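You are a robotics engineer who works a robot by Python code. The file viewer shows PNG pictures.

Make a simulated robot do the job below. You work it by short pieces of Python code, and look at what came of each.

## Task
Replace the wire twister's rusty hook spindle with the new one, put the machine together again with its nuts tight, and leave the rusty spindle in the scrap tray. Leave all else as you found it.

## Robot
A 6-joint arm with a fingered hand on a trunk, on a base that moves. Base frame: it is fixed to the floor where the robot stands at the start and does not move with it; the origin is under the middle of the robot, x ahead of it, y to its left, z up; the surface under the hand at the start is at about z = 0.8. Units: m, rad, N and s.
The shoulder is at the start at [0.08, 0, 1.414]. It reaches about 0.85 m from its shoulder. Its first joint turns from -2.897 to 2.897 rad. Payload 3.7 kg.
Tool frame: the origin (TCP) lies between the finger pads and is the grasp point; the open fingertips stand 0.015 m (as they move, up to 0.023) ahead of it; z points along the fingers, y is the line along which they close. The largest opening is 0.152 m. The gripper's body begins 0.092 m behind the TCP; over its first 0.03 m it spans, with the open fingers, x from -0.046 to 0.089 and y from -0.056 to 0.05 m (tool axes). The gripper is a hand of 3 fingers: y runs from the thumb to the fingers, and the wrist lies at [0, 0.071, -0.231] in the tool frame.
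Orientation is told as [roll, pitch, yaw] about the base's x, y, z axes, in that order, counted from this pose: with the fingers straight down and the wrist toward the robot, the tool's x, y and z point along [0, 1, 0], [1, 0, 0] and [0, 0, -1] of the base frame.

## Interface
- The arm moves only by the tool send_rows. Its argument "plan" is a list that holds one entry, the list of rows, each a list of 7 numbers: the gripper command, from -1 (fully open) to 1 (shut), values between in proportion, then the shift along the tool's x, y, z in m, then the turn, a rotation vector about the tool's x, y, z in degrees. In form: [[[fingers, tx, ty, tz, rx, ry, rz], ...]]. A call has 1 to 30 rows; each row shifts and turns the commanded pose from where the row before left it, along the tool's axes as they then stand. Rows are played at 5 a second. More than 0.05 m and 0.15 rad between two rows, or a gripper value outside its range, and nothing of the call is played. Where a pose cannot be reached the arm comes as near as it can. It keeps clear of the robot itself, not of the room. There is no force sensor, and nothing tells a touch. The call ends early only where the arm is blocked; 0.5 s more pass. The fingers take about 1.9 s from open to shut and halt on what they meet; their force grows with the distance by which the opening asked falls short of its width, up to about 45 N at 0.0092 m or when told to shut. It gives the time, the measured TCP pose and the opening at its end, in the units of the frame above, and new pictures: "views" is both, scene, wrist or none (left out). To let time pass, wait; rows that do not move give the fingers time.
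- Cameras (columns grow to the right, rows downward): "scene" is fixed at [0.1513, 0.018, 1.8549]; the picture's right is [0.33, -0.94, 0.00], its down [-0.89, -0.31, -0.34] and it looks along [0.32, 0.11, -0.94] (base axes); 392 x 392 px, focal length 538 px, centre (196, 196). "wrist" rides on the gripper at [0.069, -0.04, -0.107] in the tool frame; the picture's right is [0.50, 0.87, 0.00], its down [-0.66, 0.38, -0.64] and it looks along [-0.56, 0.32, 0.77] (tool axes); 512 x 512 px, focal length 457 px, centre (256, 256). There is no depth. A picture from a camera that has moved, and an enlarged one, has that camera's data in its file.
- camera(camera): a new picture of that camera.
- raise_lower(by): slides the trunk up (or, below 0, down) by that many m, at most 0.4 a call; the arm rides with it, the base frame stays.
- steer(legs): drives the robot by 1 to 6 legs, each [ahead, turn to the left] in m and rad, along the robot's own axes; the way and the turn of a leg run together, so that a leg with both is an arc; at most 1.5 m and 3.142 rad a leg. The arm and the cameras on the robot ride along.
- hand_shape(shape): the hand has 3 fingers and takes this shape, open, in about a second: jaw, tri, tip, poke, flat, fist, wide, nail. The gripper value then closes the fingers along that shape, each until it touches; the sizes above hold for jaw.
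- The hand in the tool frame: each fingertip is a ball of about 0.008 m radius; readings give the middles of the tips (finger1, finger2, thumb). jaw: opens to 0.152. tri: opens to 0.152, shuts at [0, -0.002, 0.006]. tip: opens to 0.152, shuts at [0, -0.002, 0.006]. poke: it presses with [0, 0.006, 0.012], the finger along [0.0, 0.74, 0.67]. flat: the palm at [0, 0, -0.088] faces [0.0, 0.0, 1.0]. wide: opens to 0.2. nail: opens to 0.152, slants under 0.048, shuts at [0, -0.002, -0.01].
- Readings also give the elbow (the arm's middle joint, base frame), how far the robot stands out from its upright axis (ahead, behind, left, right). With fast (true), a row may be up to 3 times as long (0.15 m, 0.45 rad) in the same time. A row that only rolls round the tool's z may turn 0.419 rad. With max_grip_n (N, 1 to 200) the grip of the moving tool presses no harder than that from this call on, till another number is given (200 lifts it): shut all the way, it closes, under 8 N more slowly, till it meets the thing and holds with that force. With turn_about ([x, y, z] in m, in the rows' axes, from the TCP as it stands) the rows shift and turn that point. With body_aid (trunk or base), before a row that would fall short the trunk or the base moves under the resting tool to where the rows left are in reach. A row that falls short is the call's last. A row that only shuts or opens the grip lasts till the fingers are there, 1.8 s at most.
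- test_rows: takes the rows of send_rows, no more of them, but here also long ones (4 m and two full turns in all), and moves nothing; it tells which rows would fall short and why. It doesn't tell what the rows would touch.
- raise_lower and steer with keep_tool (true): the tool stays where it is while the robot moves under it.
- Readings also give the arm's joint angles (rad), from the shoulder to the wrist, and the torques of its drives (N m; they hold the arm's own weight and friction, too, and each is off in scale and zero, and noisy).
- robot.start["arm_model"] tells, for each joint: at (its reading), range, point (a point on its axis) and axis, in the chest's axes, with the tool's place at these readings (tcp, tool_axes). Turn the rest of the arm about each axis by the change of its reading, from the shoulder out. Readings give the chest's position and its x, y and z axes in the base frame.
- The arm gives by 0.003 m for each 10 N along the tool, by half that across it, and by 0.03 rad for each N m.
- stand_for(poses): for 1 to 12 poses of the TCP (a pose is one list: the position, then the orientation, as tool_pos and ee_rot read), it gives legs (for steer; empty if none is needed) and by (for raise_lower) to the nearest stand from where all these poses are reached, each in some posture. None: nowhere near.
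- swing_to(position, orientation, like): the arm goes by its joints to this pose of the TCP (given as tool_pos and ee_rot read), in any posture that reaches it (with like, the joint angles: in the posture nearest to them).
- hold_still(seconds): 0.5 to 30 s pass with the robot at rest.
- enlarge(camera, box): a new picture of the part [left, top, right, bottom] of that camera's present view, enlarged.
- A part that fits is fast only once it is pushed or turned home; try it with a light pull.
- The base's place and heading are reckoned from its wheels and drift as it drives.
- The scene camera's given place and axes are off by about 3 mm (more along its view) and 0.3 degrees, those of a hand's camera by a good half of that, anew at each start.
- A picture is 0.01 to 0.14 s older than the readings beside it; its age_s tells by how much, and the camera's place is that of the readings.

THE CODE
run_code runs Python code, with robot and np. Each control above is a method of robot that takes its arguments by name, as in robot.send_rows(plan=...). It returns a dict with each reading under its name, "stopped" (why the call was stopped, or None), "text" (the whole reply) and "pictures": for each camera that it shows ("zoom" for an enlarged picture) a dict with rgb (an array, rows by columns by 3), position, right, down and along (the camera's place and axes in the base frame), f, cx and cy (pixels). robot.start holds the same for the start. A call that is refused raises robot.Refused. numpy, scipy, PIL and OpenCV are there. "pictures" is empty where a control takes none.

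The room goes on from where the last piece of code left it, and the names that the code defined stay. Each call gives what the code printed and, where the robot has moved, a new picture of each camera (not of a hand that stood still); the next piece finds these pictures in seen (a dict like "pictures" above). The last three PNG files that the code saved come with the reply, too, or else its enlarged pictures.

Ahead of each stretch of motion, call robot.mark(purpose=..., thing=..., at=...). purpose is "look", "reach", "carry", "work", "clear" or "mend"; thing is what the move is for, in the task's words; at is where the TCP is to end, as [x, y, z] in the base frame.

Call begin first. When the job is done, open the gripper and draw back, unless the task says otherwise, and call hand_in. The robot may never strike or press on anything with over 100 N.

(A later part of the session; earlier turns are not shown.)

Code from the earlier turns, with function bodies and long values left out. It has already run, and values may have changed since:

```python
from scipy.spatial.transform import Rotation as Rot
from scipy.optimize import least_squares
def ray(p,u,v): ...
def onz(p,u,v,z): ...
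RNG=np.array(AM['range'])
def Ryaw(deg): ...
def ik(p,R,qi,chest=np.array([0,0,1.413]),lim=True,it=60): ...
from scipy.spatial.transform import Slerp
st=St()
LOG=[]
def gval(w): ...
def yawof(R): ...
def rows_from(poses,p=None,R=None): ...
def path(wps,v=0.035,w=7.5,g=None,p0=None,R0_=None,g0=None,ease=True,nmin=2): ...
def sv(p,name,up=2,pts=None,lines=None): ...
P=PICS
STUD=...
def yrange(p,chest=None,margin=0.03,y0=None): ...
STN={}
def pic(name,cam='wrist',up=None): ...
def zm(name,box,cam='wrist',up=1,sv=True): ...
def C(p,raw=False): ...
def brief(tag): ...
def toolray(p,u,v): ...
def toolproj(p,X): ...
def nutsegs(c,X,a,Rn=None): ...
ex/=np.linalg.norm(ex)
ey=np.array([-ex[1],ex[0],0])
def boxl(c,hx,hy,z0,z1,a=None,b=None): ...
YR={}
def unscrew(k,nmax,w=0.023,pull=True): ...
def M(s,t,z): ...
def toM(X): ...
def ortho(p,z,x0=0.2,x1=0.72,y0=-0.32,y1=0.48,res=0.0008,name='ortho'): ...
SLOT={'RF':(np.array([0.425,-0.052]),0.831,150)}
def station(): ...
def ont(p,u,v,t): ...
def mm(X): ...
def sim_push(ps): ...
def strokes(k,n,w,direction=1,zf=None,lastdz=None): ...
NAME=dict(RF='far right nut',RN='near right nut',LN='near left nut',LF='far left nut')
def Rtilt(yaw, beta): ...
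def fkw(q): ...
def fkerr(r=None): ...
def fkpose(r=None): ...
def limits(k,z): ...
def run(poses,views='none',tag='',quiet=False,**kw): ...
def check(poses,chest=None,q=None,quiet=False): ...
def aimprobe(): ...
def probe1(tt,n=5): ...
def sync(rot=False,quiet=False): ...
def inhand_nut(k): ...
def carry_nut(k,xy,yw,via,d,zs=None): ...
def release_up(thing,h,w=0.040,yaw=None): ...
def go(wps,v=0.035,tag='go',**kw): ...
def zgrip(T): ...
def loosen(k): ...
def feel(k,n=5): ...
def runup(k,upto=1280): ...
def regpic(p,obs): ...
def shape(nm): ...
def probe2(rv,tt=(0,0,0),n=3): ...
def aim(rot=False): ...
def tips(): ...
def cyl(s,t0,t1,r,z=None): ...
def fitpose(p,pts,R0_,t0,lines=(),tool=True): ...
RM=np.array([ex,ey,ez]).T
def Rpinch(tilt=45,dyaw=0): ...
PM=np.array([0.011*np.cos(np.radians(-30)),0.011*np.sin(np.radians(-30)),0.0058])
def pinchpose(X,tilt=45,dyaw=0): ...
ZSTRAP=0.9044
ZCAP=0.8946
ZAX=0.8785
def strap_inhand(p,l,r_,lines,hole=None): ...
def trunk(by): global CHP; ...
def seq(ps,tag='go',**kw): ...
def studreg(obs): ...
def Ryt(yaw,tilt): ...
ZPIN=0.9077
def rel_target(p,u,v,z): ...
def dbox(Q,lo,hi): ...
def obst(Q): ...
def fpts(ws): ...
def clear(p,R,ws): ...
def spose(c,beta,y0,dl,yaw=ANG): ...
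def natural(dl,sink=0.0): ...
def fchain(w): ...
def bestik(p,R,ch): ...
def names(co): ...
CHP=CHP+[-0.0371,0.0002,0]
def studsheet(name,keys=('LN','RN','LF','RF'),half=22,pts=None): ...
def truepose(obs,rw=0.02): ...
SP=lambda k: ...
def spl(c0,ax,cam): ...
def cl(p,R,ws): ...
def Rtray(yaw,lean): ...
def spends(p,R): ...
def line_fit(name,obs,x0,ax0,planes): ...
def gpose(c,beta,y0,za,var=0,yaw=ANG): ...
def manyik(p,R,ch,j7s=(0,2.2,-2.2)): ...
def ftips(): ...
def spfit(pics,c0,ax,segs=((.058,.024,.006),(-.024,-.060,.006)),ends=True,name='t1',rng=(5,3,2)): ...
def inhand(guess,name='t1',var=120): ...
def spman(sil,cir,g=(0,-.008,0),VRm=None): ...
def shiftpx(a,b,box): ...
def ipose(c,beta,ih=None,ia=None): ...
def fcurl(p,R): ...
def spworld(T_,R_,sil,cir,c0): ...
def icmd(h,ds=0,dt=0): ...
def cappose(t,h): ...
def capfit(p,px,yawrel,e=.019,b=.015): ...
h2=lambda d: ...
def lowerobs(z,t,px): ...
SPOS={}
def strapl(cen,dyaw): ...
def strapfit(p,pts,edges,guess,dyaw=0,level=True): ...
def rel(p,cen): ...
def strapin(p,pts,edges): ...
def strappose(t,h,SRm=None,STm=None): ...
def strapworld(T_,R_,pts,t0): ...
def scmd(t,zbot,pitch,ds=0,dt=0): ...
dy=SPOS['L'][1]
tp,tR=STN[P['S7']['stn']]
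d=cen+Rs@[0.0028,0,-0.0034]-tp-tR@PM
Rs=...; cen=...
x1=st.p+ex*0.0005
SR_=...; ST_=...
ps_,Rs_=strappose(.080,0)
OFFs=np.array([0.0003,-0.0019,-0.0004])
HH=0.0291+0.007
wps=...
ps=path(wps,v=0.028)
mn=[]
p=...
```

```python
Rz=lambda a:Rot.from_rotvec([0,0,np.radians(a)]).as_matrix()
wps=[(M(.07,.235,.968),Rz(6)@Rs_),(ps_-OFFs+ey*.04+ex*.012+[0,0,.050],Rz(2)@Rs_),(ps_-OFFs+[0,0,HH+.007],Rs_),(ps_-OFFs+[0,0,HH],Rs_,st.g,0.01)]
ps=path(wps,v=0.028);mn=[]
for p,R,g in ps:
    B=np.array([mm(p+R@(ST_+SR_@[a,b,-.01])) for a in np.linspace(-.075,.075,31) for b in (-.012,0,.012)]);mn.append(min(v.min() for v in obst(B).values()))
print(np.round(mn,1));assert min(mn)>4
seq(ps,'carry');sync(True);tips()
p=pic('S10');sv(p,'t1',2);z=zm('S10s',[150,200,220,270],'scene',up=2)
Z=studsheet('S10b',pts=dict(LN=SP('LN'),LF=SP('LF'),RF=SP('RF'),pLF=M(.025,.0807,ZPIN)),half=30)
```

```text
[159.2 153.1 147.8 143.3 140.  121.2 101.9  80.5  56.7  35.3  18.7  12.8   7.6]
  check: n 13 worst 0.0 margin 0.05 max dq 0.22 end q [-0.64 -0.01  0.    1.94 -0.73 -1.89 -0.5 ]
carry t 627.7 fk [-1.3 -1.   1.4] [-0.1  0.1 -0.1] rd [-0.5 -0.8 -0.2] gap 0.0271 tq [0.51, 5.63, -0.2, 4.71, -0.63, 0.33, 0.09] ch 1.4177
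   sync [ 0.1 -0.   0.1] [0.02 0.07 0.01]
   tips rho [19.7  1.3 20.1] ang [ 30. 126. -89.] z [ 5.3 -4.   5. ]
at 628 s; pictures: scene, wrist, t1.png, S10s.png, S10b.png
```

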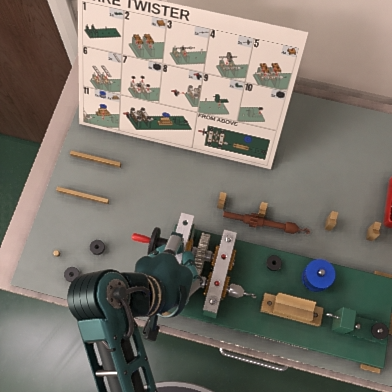

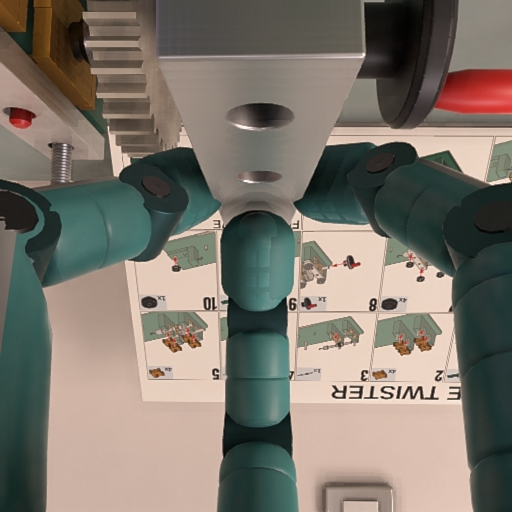

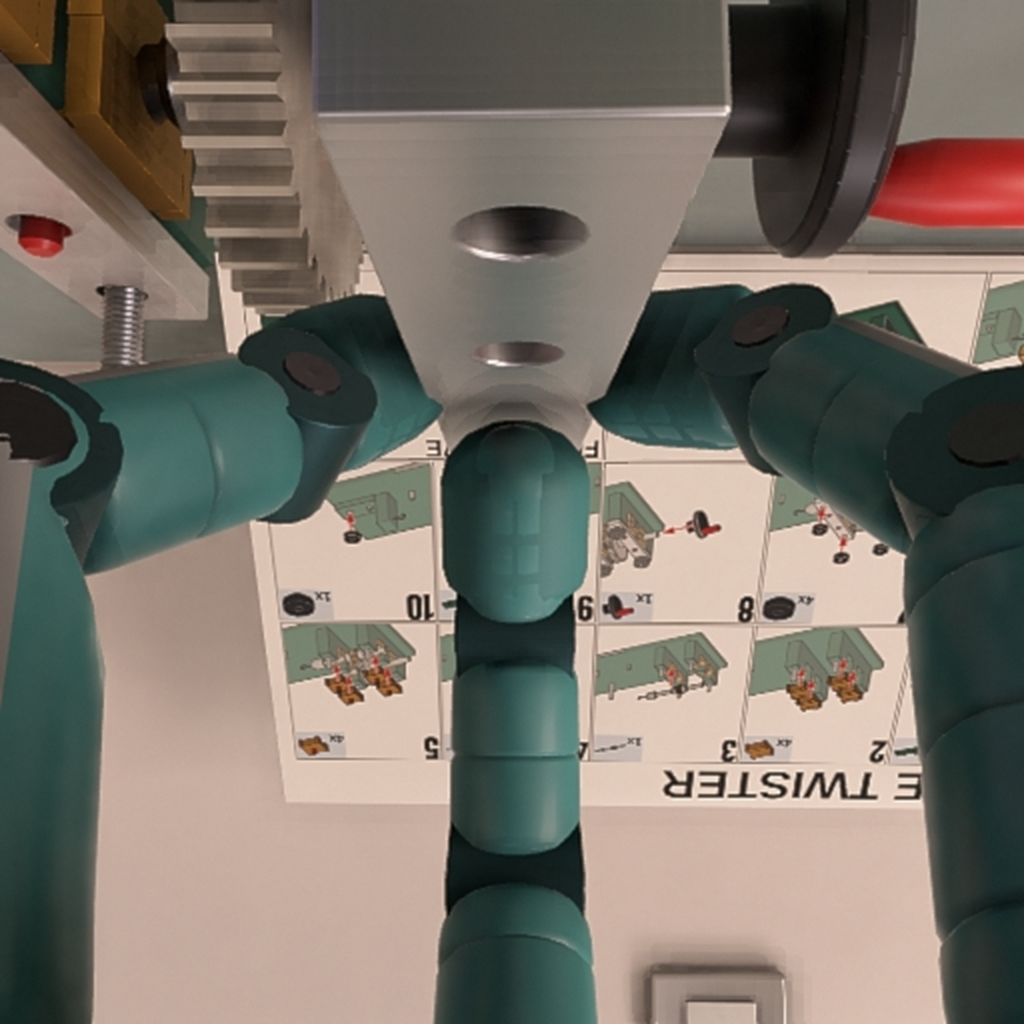

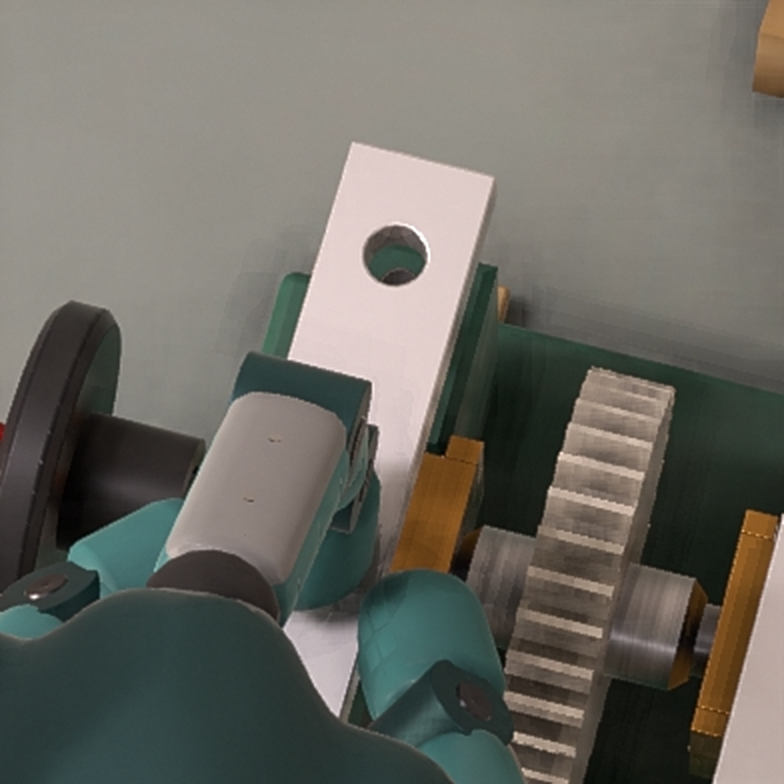

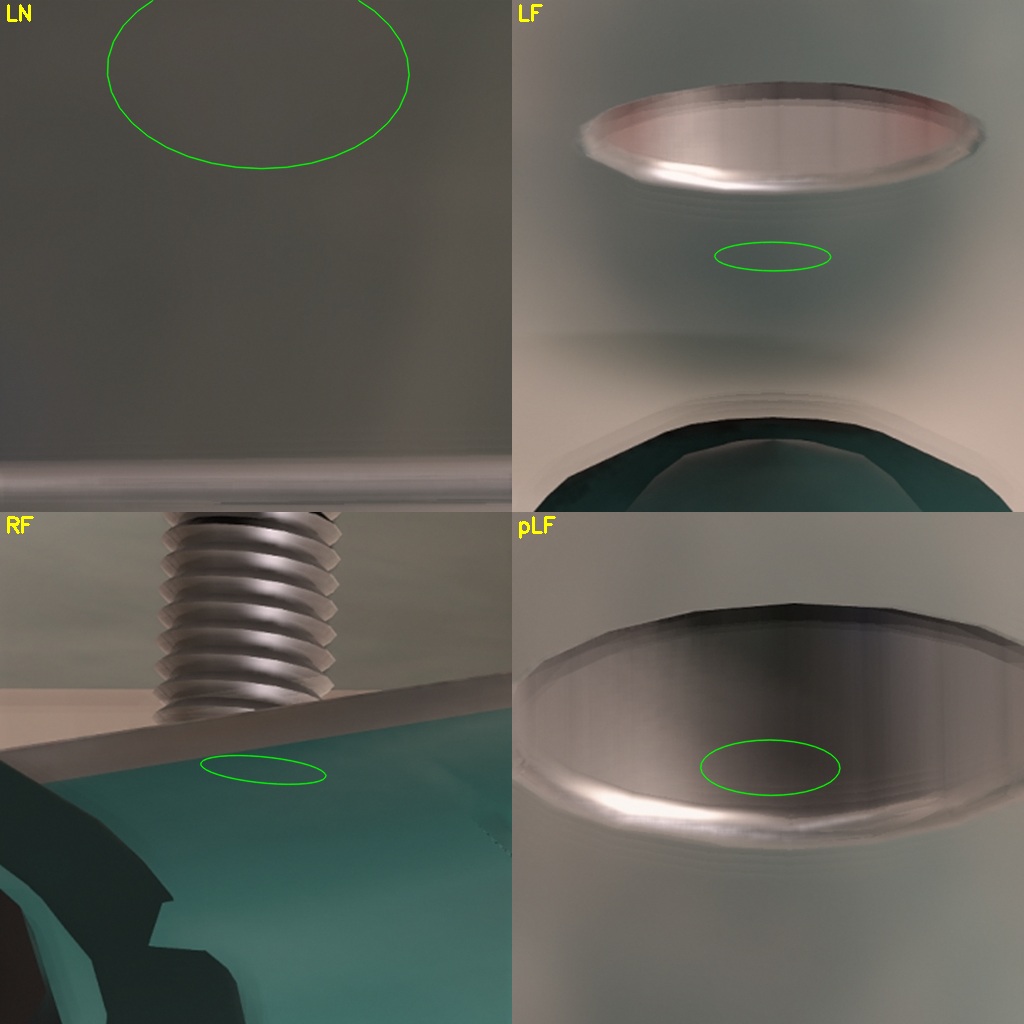

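```python
pq=P['S10'];zs=P['S10s']
SR2,ST2=strapin(pq,[(-.075,-.012,0,315,113),(-.075,.012,0,728,111),(-.058,0,0,520,232),(-.025,0,0,518,353)],[(-.012,425,385),(.012,610,385)])
tp,tR=STN[pq['stn']]
def f(x):
    T_=tp+x[:3];R_=Rot.from_rotvec(x[3:6]).as_matrix()@tR;Rs=R_@SR2@Rot.from_rotvec([0,x[6],x[7]]).as_matrix();res=[]
    near=T_+R_@(ST2+SR2@[-.06,0,0])
    for X,u,v in(((.075,.012,0),353,142),((.075,-.012,0),494,179),((.058,0,0),396,255)):
        o,d=ray(C(zs),u/2,v/2);res+=list(np.cross(near+Rs@(np.array(X)+[.06,0,0])-o,d/np.linalg.norm(d))*1000/.3)
    for X,u,v in((M(.025,0,ZPIN),41,249),(M(.075,.0123,ZSTRAP),206,318),(M(.058,.0003,ZSTRAP),122,291)):
        o,d=toolray(pq,u/2,v/2);res+=list(np.cross(X-T_-R_@o,R_@d/np.linalg.norm(d))*1000/.5)
    return np.r_[res,(x[:3]-RM@[.0018,-.0007,-.0012])*1000/1.0,np.degrees(x[3:6])/.15,np.degrees(x[6:])/[.7,.4]]
s=least_squares(f,np.zeros(8),x_scale=[.001]*3+[.01]*5);x=s.x
Tt=tp+x[:3];Rt=Rot.from_rotvec(x[3:6]).as_matrix()@tR;Rs=Rt@SR2@Rot.from_rotvec([0,x[6],x[7]]).as_matrix();cen=Tt+Rt@(ST2+SR2@[-.06,0,0])+Rs@[.06,0,0]
print('res',np.abs(s.fun).max().round(2),'true-stn',(x[:3]@RM*1000).round(1),'true-aim',((Tt-st.p)@RM*1000).round(1))
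print('centre',mm(cen),'rot',np.degrees(Rot.from_matrix(RM.T@Rs).as_rotvec()).round(2),'hole bottoms',[mm(cen+Rs@[a,0,-.01]) for a in(-.058,.058)])
SR2=Rt.T@Rs;ST2=Rt.T@(cen-Tt);OFF=Tt-st.p;DR=Rt@st.R.T
```

```text
res 0.3 top centre from pinch (s,t,z) [-1.3  0.3  4.7] rot [-0.3 -1.1  0.2]
res 1.42 true-stn [ 1.4  0.7 -1.1] true-aim [-0.  -0.1 -0.2]
centre [  0.6  81.9 939.3] rot [-0.58  0.84 -0.75] hole bottoms [array([-57.5,  82.5, 930.2]), array([ 58.5,  81. , 928.5])]
at 628 s; pictures: none, as the robot has not moved
```

```python
c=C(zs)
for u,v in((494,179),(440,370),(385,565),(340,722)): print('right edge',mm(onz(c,u/2,v/2,0.939)))
for u,v in((353,142),(288,357)): print('left edge',mm(onz(c,u/2,v/2,0.939)))
z=zm('S10t',[150,235,210,295],'scene',up=2);sv(C(z),'t1',2,lines=boxl(cen,.075,.012,cen[2]-.01,cen[2],Rs[:,0],Rs[:,1])[1:2])
cw=C(pq,raw=True);cw['position']=cw['position']+Tt-tp
sv(cw,'t2',2,lines=cyl(.025,.0345,.0485,.0395)+boxl(M(0,0,0),.075,.012,.8944,ZSTRAP)[1:2]+boxl(M(.025,0,0),.019,.018,ZAX,ZCAP)[1:2]+boxl(M(-.025,0,0),.019,.018,ZAX,ZCAP)[1:2],pts=[M(.025,0,ZPIN)])
```

```text
right edge [ 75.   69.1 939. ]
right edge [ 42.2  69.3 939. ]
right edge [  9.5  69.5 939. ]
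right edge [-16.4  69.7 939. ]
left edge [ 75.3  92.5 939. ]
left edge [ 38.2  93.1 939. ]
at 628 s; pictures: S10t.png, t1.png, t2.png
```

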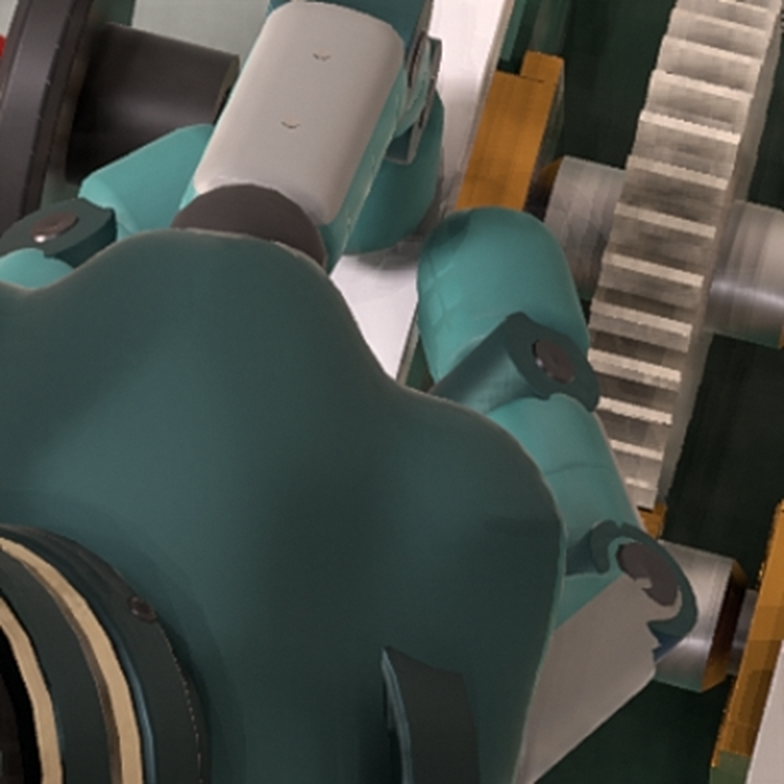

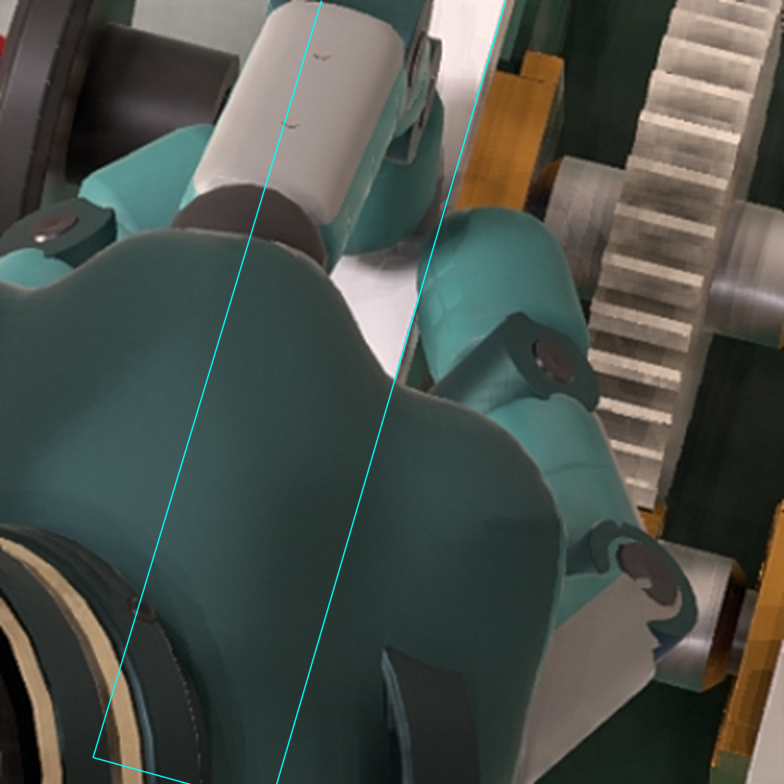

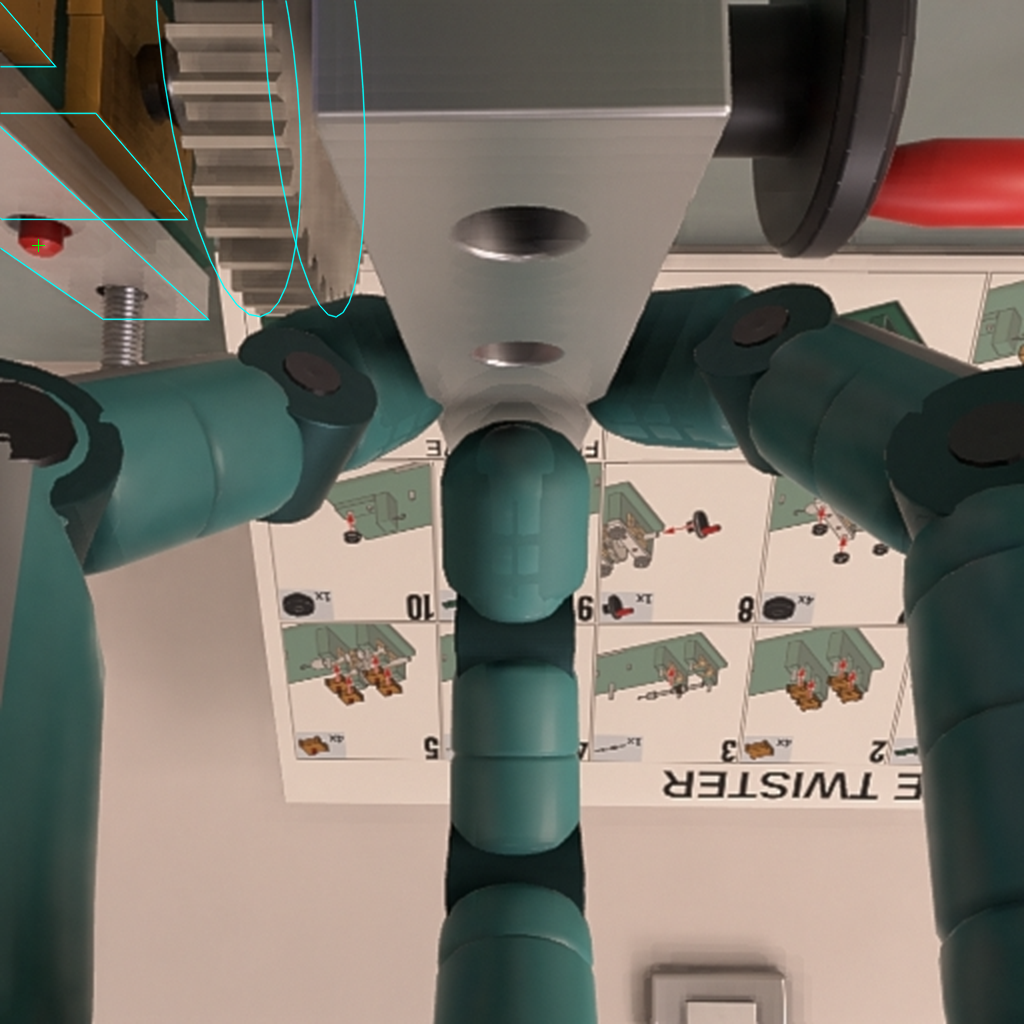

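```python
import inspect
ps=[scmd(0.080,z,pt,0,0.0002)+(st.g,) for z,pt in [(.9275,0.5),(.924,0.3),(.9205,0.3),(.9175,0.3),(.916,0.3)]]
print([(p[0]-st.p).round(4) for p in ps])
robot.mark(purpose='carry',thing='left strap',at=list(scmd(0.080,.8955,0.3,0,0.0002)[0]))
seq(ps,'strap down')
zm('a',[150,200,220,270],'scene')
p=pic('b','wrist')
```

```text
[array([-0.0004, -0.0017, -0.0018]), array([-0.0005, -0.0017, -0.0053]), array([-0.0005, -0.0017, -0.0088]), array([-0.0005, -0.0017, -0.0118]), array([-0.0005, -0.0017, -0.0133])]
  check: n 5 worst 0.0 margin 0.138 max dq 0.03 end q [-0.63 -0.03  0.    1.91 -0.71 -1.83 -0.47]
strap down t 629.2 fk [-2.4 -0.3  1.6] [-0.2  0.3  0.2] rd [ 0.4 -0.2 -1.2] gap 0.027 tq [0.42, 6.04, -0.22, 5.29, -0.61, 0.23, 0.0] ch 1.4177
at 629 s; pictures: scene, wrist, a.png
```

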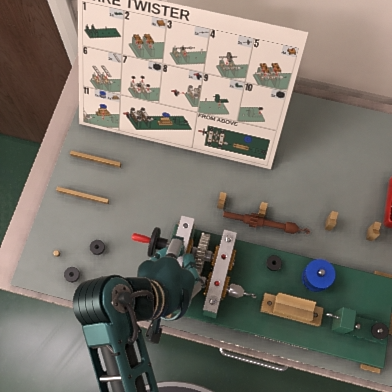

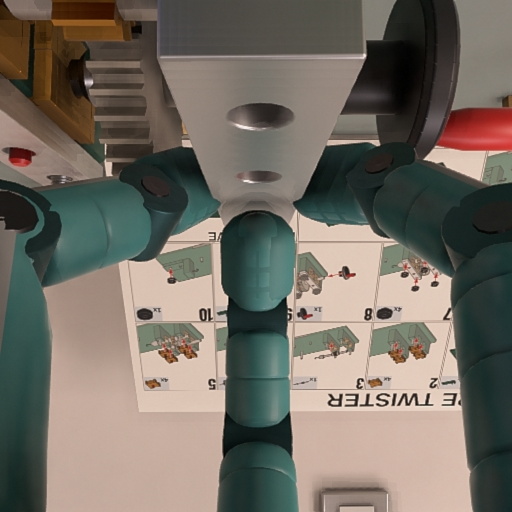

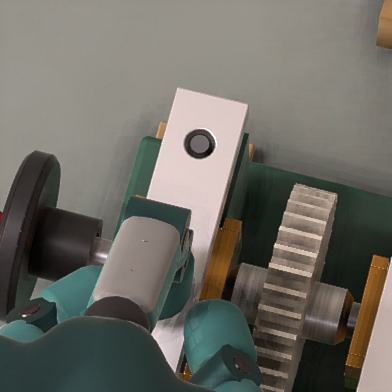

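```python
zm('a',[150,20,380,230],'wrist')
```

```text
at 629 s; pictures: a.png
```

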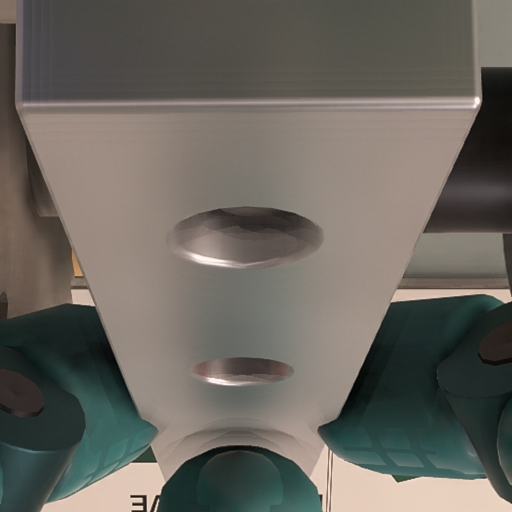

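```python
p=pic('b','wrist')
pts=[(-.075,.015,0),(-.075,-.015,0),(-.058,0,0),(-.033,0,0),(-.075,.015,-.01),(-.075,-.015,-.01)]
for q_ in pts:
    X=SR2@np.array(q_)+ST2
    try: print(q_,toolproj(p,X))
    except Exception as e: print(e); print(toolproj(X))
print('seen corners', 150+20*230/512,20+104*230/512, 150+480*230/512,20+100*230/512)
```

```text
(-0.075, 0.015, 0) (array([[390.4333,  57.6278]]), array([8594.928]))
(-0.075, -0.015, 0) (array([[132.331,  58.053]]), array([8612.868]))
(-0.058, 0, 0) (array([[259.8085, 115.8443]]), array([6524.4107]))
(-0.033, 0, 0) (array([[258.403 , 163.5665]]), array([4813.5458]))
(-0.075, 0.015, -0.01) (array([[387.866 , -23.1775]]), array([8450.0764]))
(-0.075, -0.015, -0.01) (array([[134.1171, -22.9253]]), array([8467.4162]))
seen corners 158.984375 66.71875 365.625 64.921875
at 629 s; pictures: none, as the robot has not moved
```

```python
ps=[scmd(0.080,z,0.2,0,0.0002)+(st.g,) for z in (.913,.9085,.904,.900,.897,.8955)]
seq(ps,'strap down')
zm('a',[150,200,250,330],'scene')
```

```text
check: n 6 worst 0.0 margin 0.184 max dq 0.02 end q [-0.63 -0.04  0.    1.84 -0.7  -1.77 -0.42]
strap down t 630.9 fk [-2.2 -1.1  1.4] [-0.  -0.1  0.1] rd [ 0.1 -1.5  0.7] gap 0.0271 tq [0.1, 5.13, -0.61, 5.09, -0.64, 0.34, 0.0] ch 1.4177
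at 631 s; pictures: scene, wrist, a.png
```

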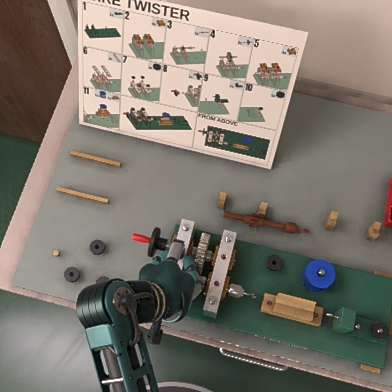

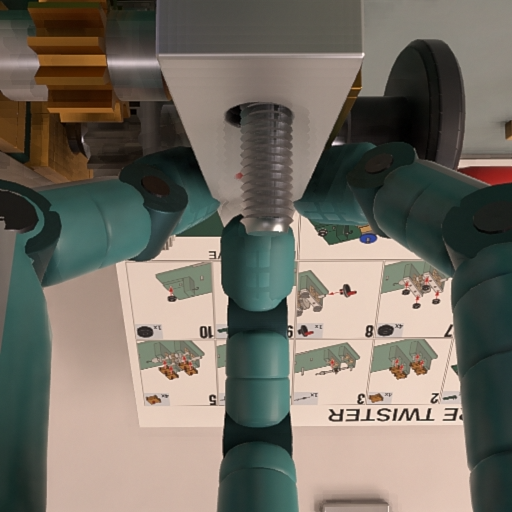

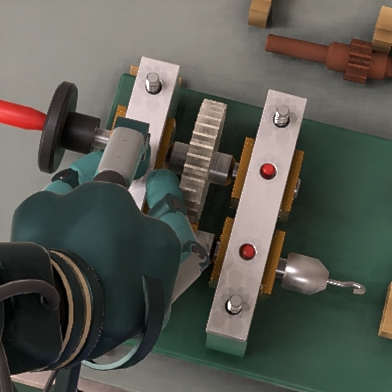

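```python
x0=st.p.copy();R_=st.R.copy()
robot.mark(purpose='clear',thing='left strap',at=list(x0+[0,0,0.07]))
ps=[(x0+[0,0,.0005],R_,gval(0.034)),(x0+[0,0,.006],R_,gval(0.034)),(x0+[0,0,.014],R_,gval(0.034))]
seq(ps,'release')
trunk(1.478-CHP[2]);YR.clear()
print(CHP,st.p,st.r['chest'] if 'chest' in st.r else st.r.keys())
zm('a',[150,200,250,330],'scene')
```

```text
check: n 3 worst 0.0 margin 0.194 max dq 0.03 end q [-0.63 -0.04  0.    1.89 -0.71 -1.81 -0.45]
release t 632.6 fk [-2.5 -0.9  1.9] [ 0.  -0.1  0.2] rd [-2.4 -1.9 -1.2] gap 0.0334 tq [0.01, 5.93, -0.64, 4.66, -0.56, 0.31, -0.05] ch 1.4177
trunk t 633.8 fk [-2.2 -1.2  0.8] [ 0.  -0.2  0.1] rd [-1.1 -1.8 -0.8] gap 0.0353 tq [-0.27, 5.9, -0.48, 4.89, -0.55, 0.16, -0.12] ch 1.4761
[-0.0878  0.0002  1.478 ] [0.3622 0.1201 0.9857] dict_keys(['stopped', 'text', 'time', 'tool_pos', 'ee_rot', 'finger_gap', 'shape', 'fingertips', 'joint angles', 'joint torques', 'elbow', 'trunk travel left (down, up)', 'robot x, y, heading', 'stands out', 'chest position', 'chest axes', 'pictures'])
at 634 s; pictures: scene, wrist, a.png
```

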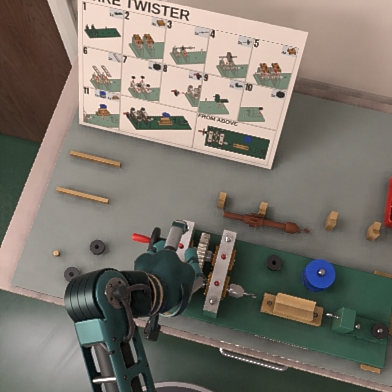

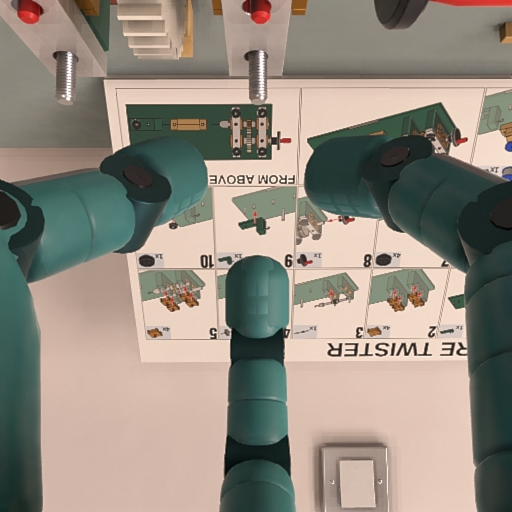

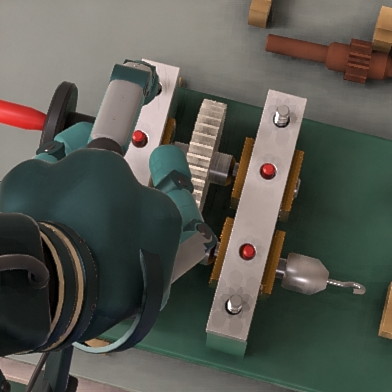

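```python
zs=zm('a',[40,225,130,315],'scene')
zr=zm('b',[250,240,300,290],'scene')
for i,(tag,r,p_,R_,g_) in enumerate(LOG):
    if any(x in tag for x in ['LF','RN','LN','RF','place','nut']):
        print(i,tag,r['time'],p_.round(4),round(yawof(R_),1),round((1-g_)*0.076,4),r['finger_gap'],r['joint torques'][-3:],fkw(r['joint angles'])[0].round(4))
```

```text
1 hover RF 7.3 [0.4205 0.05   0.945 ] 94.0 0.04 0.0397 [-0.36, 0.14, -0.24] [0.333  0.0504 0.9443]
2 down RF 8.4 [0.4208 0.0449 0.922 ] 85.0 0.04 0.0397 [-0.38, -0.02, -0.06] [0.3341 0.0455 0.9222]
7 unRF 22.8 [0.4218 0.0444 0.9252] 179.0 0.023 0.0273 [0.54, 1.34, 0.12] [0.3347 0.0447 0.9227]
8 unRF 27.9 [0.4218 0.0444 0.9255] 179.0 0.023 0.0281 [-0.02, 1.3, 0.01] [0.3335 0.0453 0.9225]
9 unRF 33.4 [0.4218 0.0444 0.9258] 179.0 0.023 0.0282 [-0.25, 1.69, -0.1] [0.3341 0.0451 0.9234]
10 unRF 38.9 [0.4218 0.0444 0.9262] 179.0 0.023 0.0269 [-0.16, 0.57, -0.3] [0.3336 0.045  0.923 ]
11 unRF 44.1 [0.4218 0.0444 0.9265] 179.0 0.023 0.0282 [-0.56, 0.83, -0.41] [0.3351 0.0452 0.9241]
12 unRF 49.1 [0.4218 0.0444 0.9268] 179.0 0.023 0.0276 [-0.06, 1.15, -0.15] [0.3341 0.0456 0.9241]
13 unRF 54.2 [0.4218 0.0444 0.9272] 179.0 0.023 0.027 [0.56, 0.98, 0.08] [0.3345 0.0446 0.9245]
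14 unRF 59.3 [0.4218 0.0444 0.9275] 179.0 0.023 0.0269 [0.52, 1.05, 0.1] [0.334  0.0447 0.9255]
15 unRF 64.4 [0.4218 0.0444 0.9278] 179.0 0.023 0.0275 [0.61, 1.26, 0.04] [0.3344 0.0448 0.9254]
16 unRF 69.5 [0.4218 0.0444 0.9282] 179.0 0.023 0.0268 [0.02, 1.3, 0.14] [0.3341 0.0447 0.9257]
17 unRF 74.6 [0.4218 0.0444 0.9285] 179.0 0.023 0.0279 [0.11, 2.07, -0.16] [0.3333 0.045  0.9253]
22 unRF 90.5 [0.4218 0.0444 0.9296] 180.0 0.023 0.0273 [0.24, 0.59, -0.1] [0.3342 0.0451 0.9283]
23 unRF 95.6 [0.4218 0.0444 0.93  ] 180.0 0.023 0.0283 [0.57, 1.35, 0.11] [0.3342 0.0447 0.9277]
24 unRF 100.3 [0.4218 0.0444 0.9303] 180.0 0.023 0.0276 [0.16, 0.77, -0.09] [0.3353 0.0451 0.9316]
25 place RF 103.4 [ 0.425  -0.052   0.8468] 150.0 0.023 0.0272 [-0.18, 0.49, -0.13] [ 0.3367 -0.0516  0.8478]
27 hover RN 107.2 [0.3061 0.0348 0.945 ] 101.0 0.04 0.0408 [-0.55, 0.0, -0.11] [0.2177 0.0348 0.9459]
29 stRN 110.6 [0.3061 0.0348 0.9233] 182.0 0.018 0.0303 [-0.62, 0.23, -0.38] [0.2194 0.035  0.9226]
32 stRN 122.1 [0.3061 0.0348 0.9239] 180.0 0.023 0.0274 [-0.31, 0.91, -0.15] [0.2695 0.0356 0.9241]
33 stRN 131.5 [0.3061 0.0348 0.9245] 180.0 0.023 0.027 [-0.45, 0.87, -0.4] [0.2699 0.0349 0.9248]
34 stRN 140.4 [0.3061 0.0348 0.9251] 180.0 0.023 0.0287 [-0.75, 0.74, -0.47] [0.2698 0.0362 0.9255]
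35 stRN 149.4 [0.3061 0.0348 0.9257] 180.0 0.023 0.0271 [-0.74, 0.56, -0.5] [0.2696 0.036  0.9266]
36 stRN 158.6 [0.3061 0.0348 0.9264] 180.0 0.023 0.0267 [-0.55, 0.7, -0.42] [0.2691 0.0354 0.9269]
37 stRN 168.1 [0.3061 0.0348 0.927 ] 180.0 0.023 0.0278 [-0.71, 0.62, -0.47] [0.2696 0.036  0.9292]
38 stRN 177.0 [0.3061 0.0348 0.9276] 180.0 0.023 0.0294 [-0.87, 1.21, -0.45] [0.2684 0.0362 0.9286]
39 stRN 181.7 [0.3061 0.0348 0.9304] 180.0 0.023 0.0286 [-0.96, 1.29, -0.48] [0.2673 0.0357 0.9288]
40 stRN 186.6 [0.3061 0.0348 0.9307] 180.0 0.023 0.0286 [-0.32, 1.65, -0.31] [0.2688 0.0352 0.9342]
43 stRN 191.8 [0.3061 0.0348 0.929 ] 180.0 0.023 0.0266 [0.01, 0.65, -0.08] [0.2686 0.0358 0.9292]
44 place RN 195.3 [0.28   0.245  0.8262] 190.0 0.023 0.0265 [-0.27, 0.33, -0.06] [0.2427 0.2457 0.8274]
48 stLN 203.5 [0.2989 0.1146 0.9223] 195.0 0.018 0.0303 [-0.26, 0.08, -0.4] [0.2622 0.115  0.9206]
49 stLN 213.1 [0.2989 0.1146 0.9223] 195.0 0.023 0.0279 [-0.04, 0.75, -0.19] [0.2616 0.1143 0.9227]
50 stLN 222.2 [0.2989 0.1146 0.9226] 195.0 0.023 0.0287 [0.38, 0.29, -0.08] [0.2606 0.1142 0.9234]
51 stLN 231.4 [0.2989 0.1146 0.9232] 195.0 0.023 0.0268 [0.1, 1.01, 0.0] [0.261  0.1146 0.9237]
52 stLN 240.5 [0.2989 0.1146 0.9238] 195.0 0.023 0.0267 [0.77, 1.18, 0.11] [0.2608 0.1146 0.9245]
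53 stLN 250.2 [0.2989 0.1146 0.9245] 195.0 0.023 0.0274 [0.69, 1.21, 0.21] [0.2615 0.1151 0.9258]
54 stLN 259.5 [0.2989 0.1146 0.9251] 195.0 0.023 0.0296 [0.5, 0.64, 0.12] [0.2611 0.1147 0.9265]
55 stLN 268.6 [0.2989 0.1146 0.9257] 195.0 0.023 0.0282 [0.68, 1.17, 0.14] [0.2603 0.1148 0.9265]
56 stLN 273.6 [0.2989 0.1146 0.9285] 195.0 0.023 0.0278 [0.31, 1.11, 0.05] [0.2598 0.1139 0.9271]
57 stLN 279.3 [0.2989 0.1146 0.9288] 195.0 0.023 0.0279 [0.18, 0.45, -0.07] [0.2604 0.1144 0.9305]
58 place LN 282.8 [0.278  0.308  0.8274] 205.0 0.023 0.0282 [-0.07, 0.46, -0.08] [0.2403 0.3093 0.8291]
62 stLF 291.9 [0.4151 0.1245 0.9224] 190.0 0.018 0.0293 [1.17, 0.65, 0.27] [0.3775 0.1221 0.9206]
63 stLF 300.0 [0.4151 0.1245 0.9223] 162.5 0.023 0.0347 [-1.16, 0.92, -0.29] [0.3754 0.125  0.9215]
64 stLF 300.8 [0.4151 0.1245 0.9224] 190.0 0.023 0.0347 [-0.32, 1.63, -0.06] [0.3755 0.1242 0.9219]
65 stLF 308.5 [0.4151 0.1245 0.9229] 180.9 0.023 0.0353 [-0.49, 1.47, -0.25] [0.3747 0.1244 0.9219]
66 stLF 309.0 [0.4151 0.1245 0.9229] 190.0 0.023 0.0354 [-0.41, 1.49, -0.23] [0.3747 0.1245 0.9221]
67 stLF 316.6 [0.4151 0.1245 0.9237] 190.0 0.023 0.0351 [-0.41, 1.74, -0.23] [0.3749 0.124  0.9228]
68 stLF 324.2 [0.4151 0.1245 0.9244] 190.0 0.023 0.0332 [-0.45, 2.15, -0.22] [0.3751 0.125  0.928 ]
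69 stLF 333.9 [0.4151 0.1245 0.9252] 190.0 0.023 0.0287 [0.45, 0.63, 0.15] [0.3758 0.1242 0.9238]
70 stLF 338.9 [0.4151 0.1245 0.9255] 190.0 0.023 0.0273 [0.11, 0.34, -0.06] [0.3777 0.1249 0.9252]
71 stLF 344.0 [0.4151 0.1245 0.9283] 190.0 0.023 0.0276 [0.16, 0.66, -0.15] [0.3765 0.1235 0.9263]
72 stLF 348.9 [0.4151 0.1245 0.9287] 190.0 0.023 0.0282 [0.0, 1.2, -0.21] [0.3763 0.1239 0.9267]
73 stLF 354.0 [0.4151 0.1245 0.9291] 190.0 0.023 0.0293 [-0.13, 0.51, -0.22] [0.3771 0.1238 0.9269]
74 stLF 359.0 [0.4151 0.1245 0.9295] 190.0 0.023 0.0269 [0.13, 0.67, -0.09] [0.3777 0.1237 0.9271]
75 stLF 364.0 [0.4151 0.1245 0.9298] 190.0 0.023 0.0288 [0.42, 1.08, -0.05] [0.3756 0.1237 0.9274]
76 stLF 373.4 [0.4151 0.1245 0.925 ] 190.0 0.023 0.0284 [0.74, 1.24, 0.17] [0.3771 0.1252 0.925 ]
77 stLF 382.7 [0.4151 0.1245 0.9257] 190.0 0.023 0.0263 [0.57, 0.43, 0.1] [0.3782 0.1247 0.9274]
78 stLF 388.0 [0.4151 0.1245 0.9285] 190.0 0.023 0.0284 [0.12, 0.7, -0.1] [0.3768 0.1263 0.9295]
79 place LF 391.5 [0.342 0.282 0.826] 195.0 0.023 0.0287 [0.05, 0.37, -0.1] [0.3045 0.2848 0.8275]
118 place 462.8 [0.295  0.195  0.8443] 190.0 0.0 0.0132 [-0.35, 0.56, -0.14] [0.2557 0.1944 0.8444]
125 place 474.2 [0.465  0.22   0.8432] 180.0 0.0 0.0127 [-0.31, 0.44, -0.06] [0.4251 0.2211 0.8427]
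at 634 s; pictures: a.png, b.png
```

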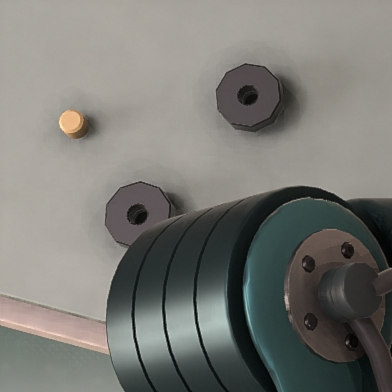

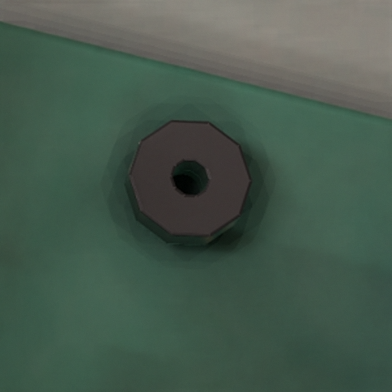

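```python
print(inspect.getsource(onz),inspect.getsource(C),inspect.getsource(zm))
print(onz(C(zs),248,95,0.8285),onz(C(zs),137.5,214.5,0.8285),onz(C(zr),190,178,0.8445))
for k in STUD: print(k,limits(k,0.925),limits(k,0.922))
for k in SLOT: print(k,yrange([*SLOT[k][0],0.828],chest=CHP))
print(np.degrees(Rot.from_matrix(Ryaw(190)@st.R.T).magnitude()),yawof(st.R))
ps=path([((0.355,0.20,0.97),Slerp([0,1],Rot.from_matrix([st.R,Ryaw(190)]))(0.6).as_matrix(),gval(0.042)),((0.3439,0.2859,0.86),190,gval(0.044))],v=0.035)
check(ps);print(len(ps))
print(robot.test_rows(plan=[rows_from(ps[:30])])['text'])
```

```text
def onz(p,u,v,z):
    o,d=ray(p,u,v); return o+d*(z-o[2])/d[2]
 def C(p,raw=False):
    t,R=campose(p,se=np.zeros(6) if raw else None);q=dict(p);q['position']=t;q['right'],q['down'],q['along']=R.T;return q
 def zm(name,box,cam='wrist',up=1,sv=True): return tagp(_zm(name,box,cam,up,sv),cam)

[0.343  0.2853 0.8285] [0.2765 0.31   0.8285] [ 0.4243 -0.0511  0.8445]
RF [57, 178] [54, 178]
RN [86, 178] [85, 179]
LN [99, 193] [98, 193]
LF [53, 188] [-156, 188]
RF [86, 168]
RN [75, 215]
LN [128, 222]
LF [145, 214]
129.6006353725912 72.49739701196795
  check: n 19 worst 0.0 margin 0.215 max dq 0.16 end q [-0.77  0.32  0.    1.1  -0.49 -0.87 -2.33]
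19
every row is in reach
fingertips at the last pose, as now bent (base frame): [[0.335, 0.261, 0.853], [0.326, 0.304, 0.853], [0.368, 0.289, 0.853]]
at 634 s; pictures: scene, wrist
```

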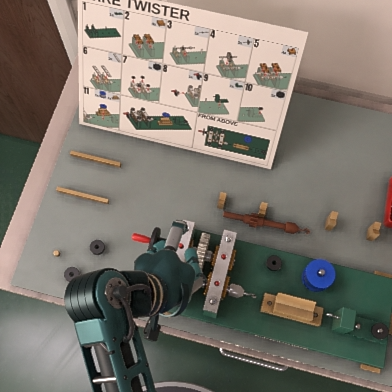

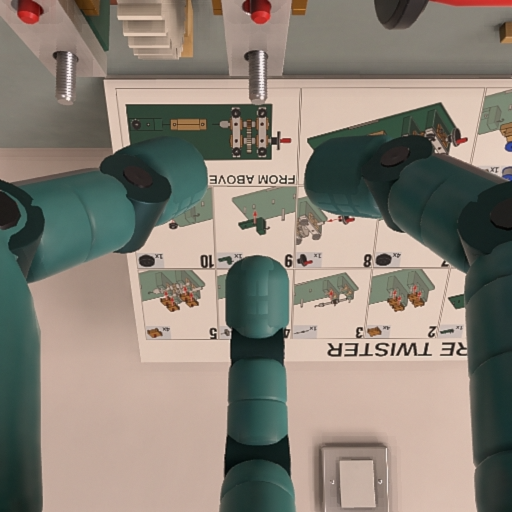

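```python
for cx in [-0.0878,-0.11,-0.13,-0.16,-0.19,-0.22,-0.25]:
    ch=np.array([cx,0.0002,1.4765])
    print(cx,{k:(yrange([*STUD[k],0.9275],chest=ch,margin=0.04)) for k in STUD},{k:yrange([*SLOT[k][0],0.828],chest=ch) for k in SLOT})
print(RNG)
```

```text
-0.0878 {'RF': [59, 178], 'RN': [87, 178], 'LN': [100, 193], 'LF': [60, 188]} {'RF': [85, 168], 'RN': [72, 215], 'LN': [127, 222], 'LF': [144, 214]}
-0.11 {'RF': [35, 178], 'RN': [84, 178], 'LN': [96, 191], 'LF': [58, 188]} {'RF': [103, 168], 'RN': [94, 213], 'LN': [138, 220], 'LF': [157, 212]}
-0.13 {'RF': [62, 177], 'RN': [81, 177], 'LN': [92, 190], 'LF': [79, 187]} {'RF': [120, 169], 'RN': [108, 211], 'LN': [147, 218], 'LF': [170, 211]}
-0.16 {'RF': [89, 177], 'RN': [75, 177], 'LN': [85, 189], 'LF': [103, 187]} {'RF': None, 'RN': [126, 209], 'LN': [163, 216], 'LF': None}
-0.19 {'RF': [113, 178], 'RN': [66, 177], 'LN': [73, 188], 'LF': [126, 186]} {'RF': None, 'RN': [144, 207], 'LN': None, 'LF': None}
-0.22 {'RF': [139, 178], 'RN': [14, 176], 'LN': [43, 187], 'LF': [153, 186]} {'RF': None, 'RN': [165, 206], 'LN': None, 'LF': None}
-0.25 {'RF': None, 'RN': [64, 176], 'LN': [79, 186], 'LF': None} {'RF': None, 'RN': None, 'LN': None, 'LF': None}
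[[-2.8623  2.8623]
 [-1.1519  2.1642]
 [ 0.      0.    ]
 [ 0.0349  2.5656]
 [-2.8623  2.8623]
 [-2.0071  0.9599]
 [-3.002   3.002 ]]
at 634 s; pictures: none, as the robot has not moved
```

```python
for k in ['LF','RF','LN']:
    p_=np.array([*STUD[k],0.926]);q=None
    az=np.degrees(np.arctan2(p_[1]-CHP[1],p_[0]-0.08-CHP[0]))
    q,e=ik(p_,Ryaw(170),[-np.radians(az),0,0,1.8,-0.4,-1.2,-2.3],CHP-[0,0,.0015])
    for y in range(170,20,-15):
        q,e=ik(p_,Ryaw(y),q,CHP-[0,0,.0015]);print(k,y,np.round(q,2),round(e,4))
```

```text
LF 170 [-0.37  0.24  0.    1.48 -0.38 -1.12 -2.54] 0.0
LF 155 [-0.41  0.28  0.    1.42 -0.53 -1.24 -2.24] 0.0
LF 140 [-0.43  0.33  0.    1.35 -0.63 -1.38 -1.98] 0.0
LF 125 [-0.44  0.38  0.    1.26 -0.69 -1.52 -1.74] 0.0
LF 110 [-0.45  0.45  0.    1.15 -0.7  -1.65 -1.51] 0.0
LF 95 [-0.44  0.52  0.    1.03 -0.66 -1.78 -1.28] 0.0
LF 80 [-0.42  0.59  0.    0.9  -0.59 -1.87 -1.05] 0.0
LF 65 [-0.39  0.66  0.    0.77 -0.48 -1.94 -0.8 ] 0.0
LF 50 [-0.36  0.72  0.    0.64 -0.35 -1.98 -0.55] 0.0
LF 35 [-0.33  0.78  0.    0.53 -0.2  -1.98 -0.3 ] 0.0
RF 170 [-0.16  0.2   0.    1.54 -0.24 -1.08 -2.77] 0.0
RF 155 [-0.2   0.22  0.    1.5  -0.43 -1.17 -2.45] 0.0
RF 140 [-0.23  0.26  0.    1.44 -0.57 -1.29 -2.17] 0.0
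RF 125 [-0.26  0.31  0.    1.37 -0.65 -1.43 -1.92] 0.0
RF 110 [-0.27  0.37  0.    1.28 -0.7  -1.58 -1.68] 0.0
RF 95 [-0.26  0.44  0.    1.17 -0.69 -1.71 -1.46] 0.0
RF 80 [-0.25  0.5   0.    1.06 -0.65 -1.83 -1.23] 0.0
RF 65 [-0.23  0.57  0.    0.94 -0.57 -1.93 -0.99] 0.0
RF 50 [-0.2   0.63  0.    0.83 -0.45 -2.   -0.74] 0.0
RF 35 [-0.17  0.68  0.    0.73 -0.31 -2.01 -0.49] 0.0094
LN 170 [-0.49 -0.08  0.    1.88 -0.43 -1.24 -2.45] 0.0
LN 155 [-0.54 -0.05  0.    1.83 -0.57 -1.38 -2.18] 0.0
LN 140 [-0.56  0.    0.    1.78 -0.66 -1.54 -1.94] 0.0
LN 125 [-0.57  0.06  0.    1.72 -0.7  -1.7  -1.73] 0.0
LN 110 [-0.57  0.11  0.    1.65 -0.71 -1.86 -1.53] 0.0
LN 95 [-0.55  0.16  0.    1.59 -0.68 -2.   -1.32] 0.0
LN 80 [-0.53  0.21  0.    1.53 -0.62 -2.01 -1.1 ] 0.0383
LN 65 [-0.5   0.25  0.    1.49 -0.52 -2.01 -0.86] 0.0766
LN 50 [-0.46  0.28  0.    1.47 -0.38 -2.01 -0.6 ] 0.1111
LN 35 [-0.41  0.29  0.    1.48 -0.2  -2.01 -0.31] 0.1373
at 634 s; pictures: none, as the robot has not moved
```

```python
sc=pic('a','scene')
for z in (0.86,0.88,0.90): print(onz(C(sc),133,236,z),onz(C(sc),150,240,z))
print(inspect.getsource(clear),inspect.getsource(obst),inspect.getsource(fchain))
```

```text
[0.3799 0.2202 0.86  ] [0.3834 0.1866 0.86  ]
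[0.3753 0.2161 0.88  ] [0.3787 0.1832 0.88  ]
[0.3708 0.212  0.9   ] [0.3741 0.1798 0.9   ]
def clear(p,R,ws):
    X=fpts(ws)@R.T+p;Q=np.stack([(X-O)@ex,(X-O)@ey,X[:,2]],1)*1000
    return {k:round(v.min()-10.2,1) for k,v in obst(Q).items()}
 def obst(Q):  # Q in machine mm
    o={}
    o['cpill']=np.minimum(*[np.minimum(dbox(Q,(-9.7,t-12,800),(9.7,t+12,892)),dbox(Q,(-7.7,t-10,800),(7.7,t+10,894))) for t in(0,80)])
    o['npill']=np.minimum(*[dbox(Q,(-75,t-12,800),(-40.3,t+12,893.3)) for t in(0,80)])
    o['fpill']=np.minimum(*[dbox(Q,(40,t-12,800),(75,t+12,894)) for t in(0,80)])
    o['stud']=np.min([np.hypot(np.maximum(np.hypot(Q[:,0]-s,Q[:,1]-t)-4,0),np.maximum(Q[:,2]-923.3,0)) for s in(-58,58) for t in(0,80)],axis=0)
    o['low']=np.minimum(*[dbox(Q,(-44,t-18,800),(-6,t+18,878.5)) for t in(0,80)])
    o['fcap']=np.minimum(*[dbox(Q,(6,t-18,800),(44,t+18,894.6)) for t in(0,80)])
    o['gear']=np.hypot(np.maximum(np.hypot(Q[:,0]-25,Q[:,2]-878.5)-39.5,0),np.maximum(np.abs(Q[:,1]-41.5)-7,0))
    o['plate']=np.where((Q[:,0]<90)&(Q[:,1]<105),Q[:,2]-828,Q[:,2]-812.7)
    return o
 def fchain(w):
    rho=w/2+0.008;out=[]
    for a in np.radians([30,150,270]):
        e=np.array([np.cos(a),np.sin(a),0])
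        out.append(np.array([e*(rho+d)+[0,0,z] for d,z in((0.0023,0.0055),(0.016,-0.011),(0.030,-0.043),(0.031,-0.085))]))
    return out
at 634 s; pictures: none, as the robot has not moved
```

```python
LIM={'LF':(64,188),'RF':(62,178),'LN':(100,193),'RN':(87,178)}
def limits(k,z): return LIM[k]
NP={'LF':np.array([0.3433,0.2855]),'LN':np.array([0.277,0.3102]),'RF':np.array([0.4245,-0.0513]),'RN':np.array([0.2805,0.2459])}
k='LF'
robot.mark(purpose='reach',thing=NAME[k],at=[*NP[k],0.8305])
sl=Slerp([0,1],Rot.from_matrix([st.R,Ryaw(188)]))
ps=path([((0.352,0.22,0.975),sl(0.65).as_matrix(),gval(0.040)),((0.3438,0.283,0.905),sl(0.97).as_matrix(),gval(0.044)),((*NP[k],0.852),188,gval(0.044))],v=0.035)
print(len(ps))
seq(ps,'hover nut',max_grip_n=200)
sync()
p=pic('_w');c=C(p)
sv(c,'a',2,lines=nutsegs(c,np.array([*NP[k],0.8285]),0))
```

```text
20
  check: n 20 worst 0.0 margin 0.212 max dq 0.16 end q [-0.77  0.33  0.    1.05 -0.53 -0.86 -2.26]
hover nut t 638.3 fk [-2.7 -2.5  1. ] [-0.1 -0.1 -0.1] rd [-1.1 -1.1 -0.3] gap 0.0437 tq [0.21, 10.77, -0.14, 5.23, -0.35, 0.49, -0.08] ch 1.4761
   sync [ 0.2 -0.  -0.1]
at 638 s; pictures: scene, wrist, a.png
```

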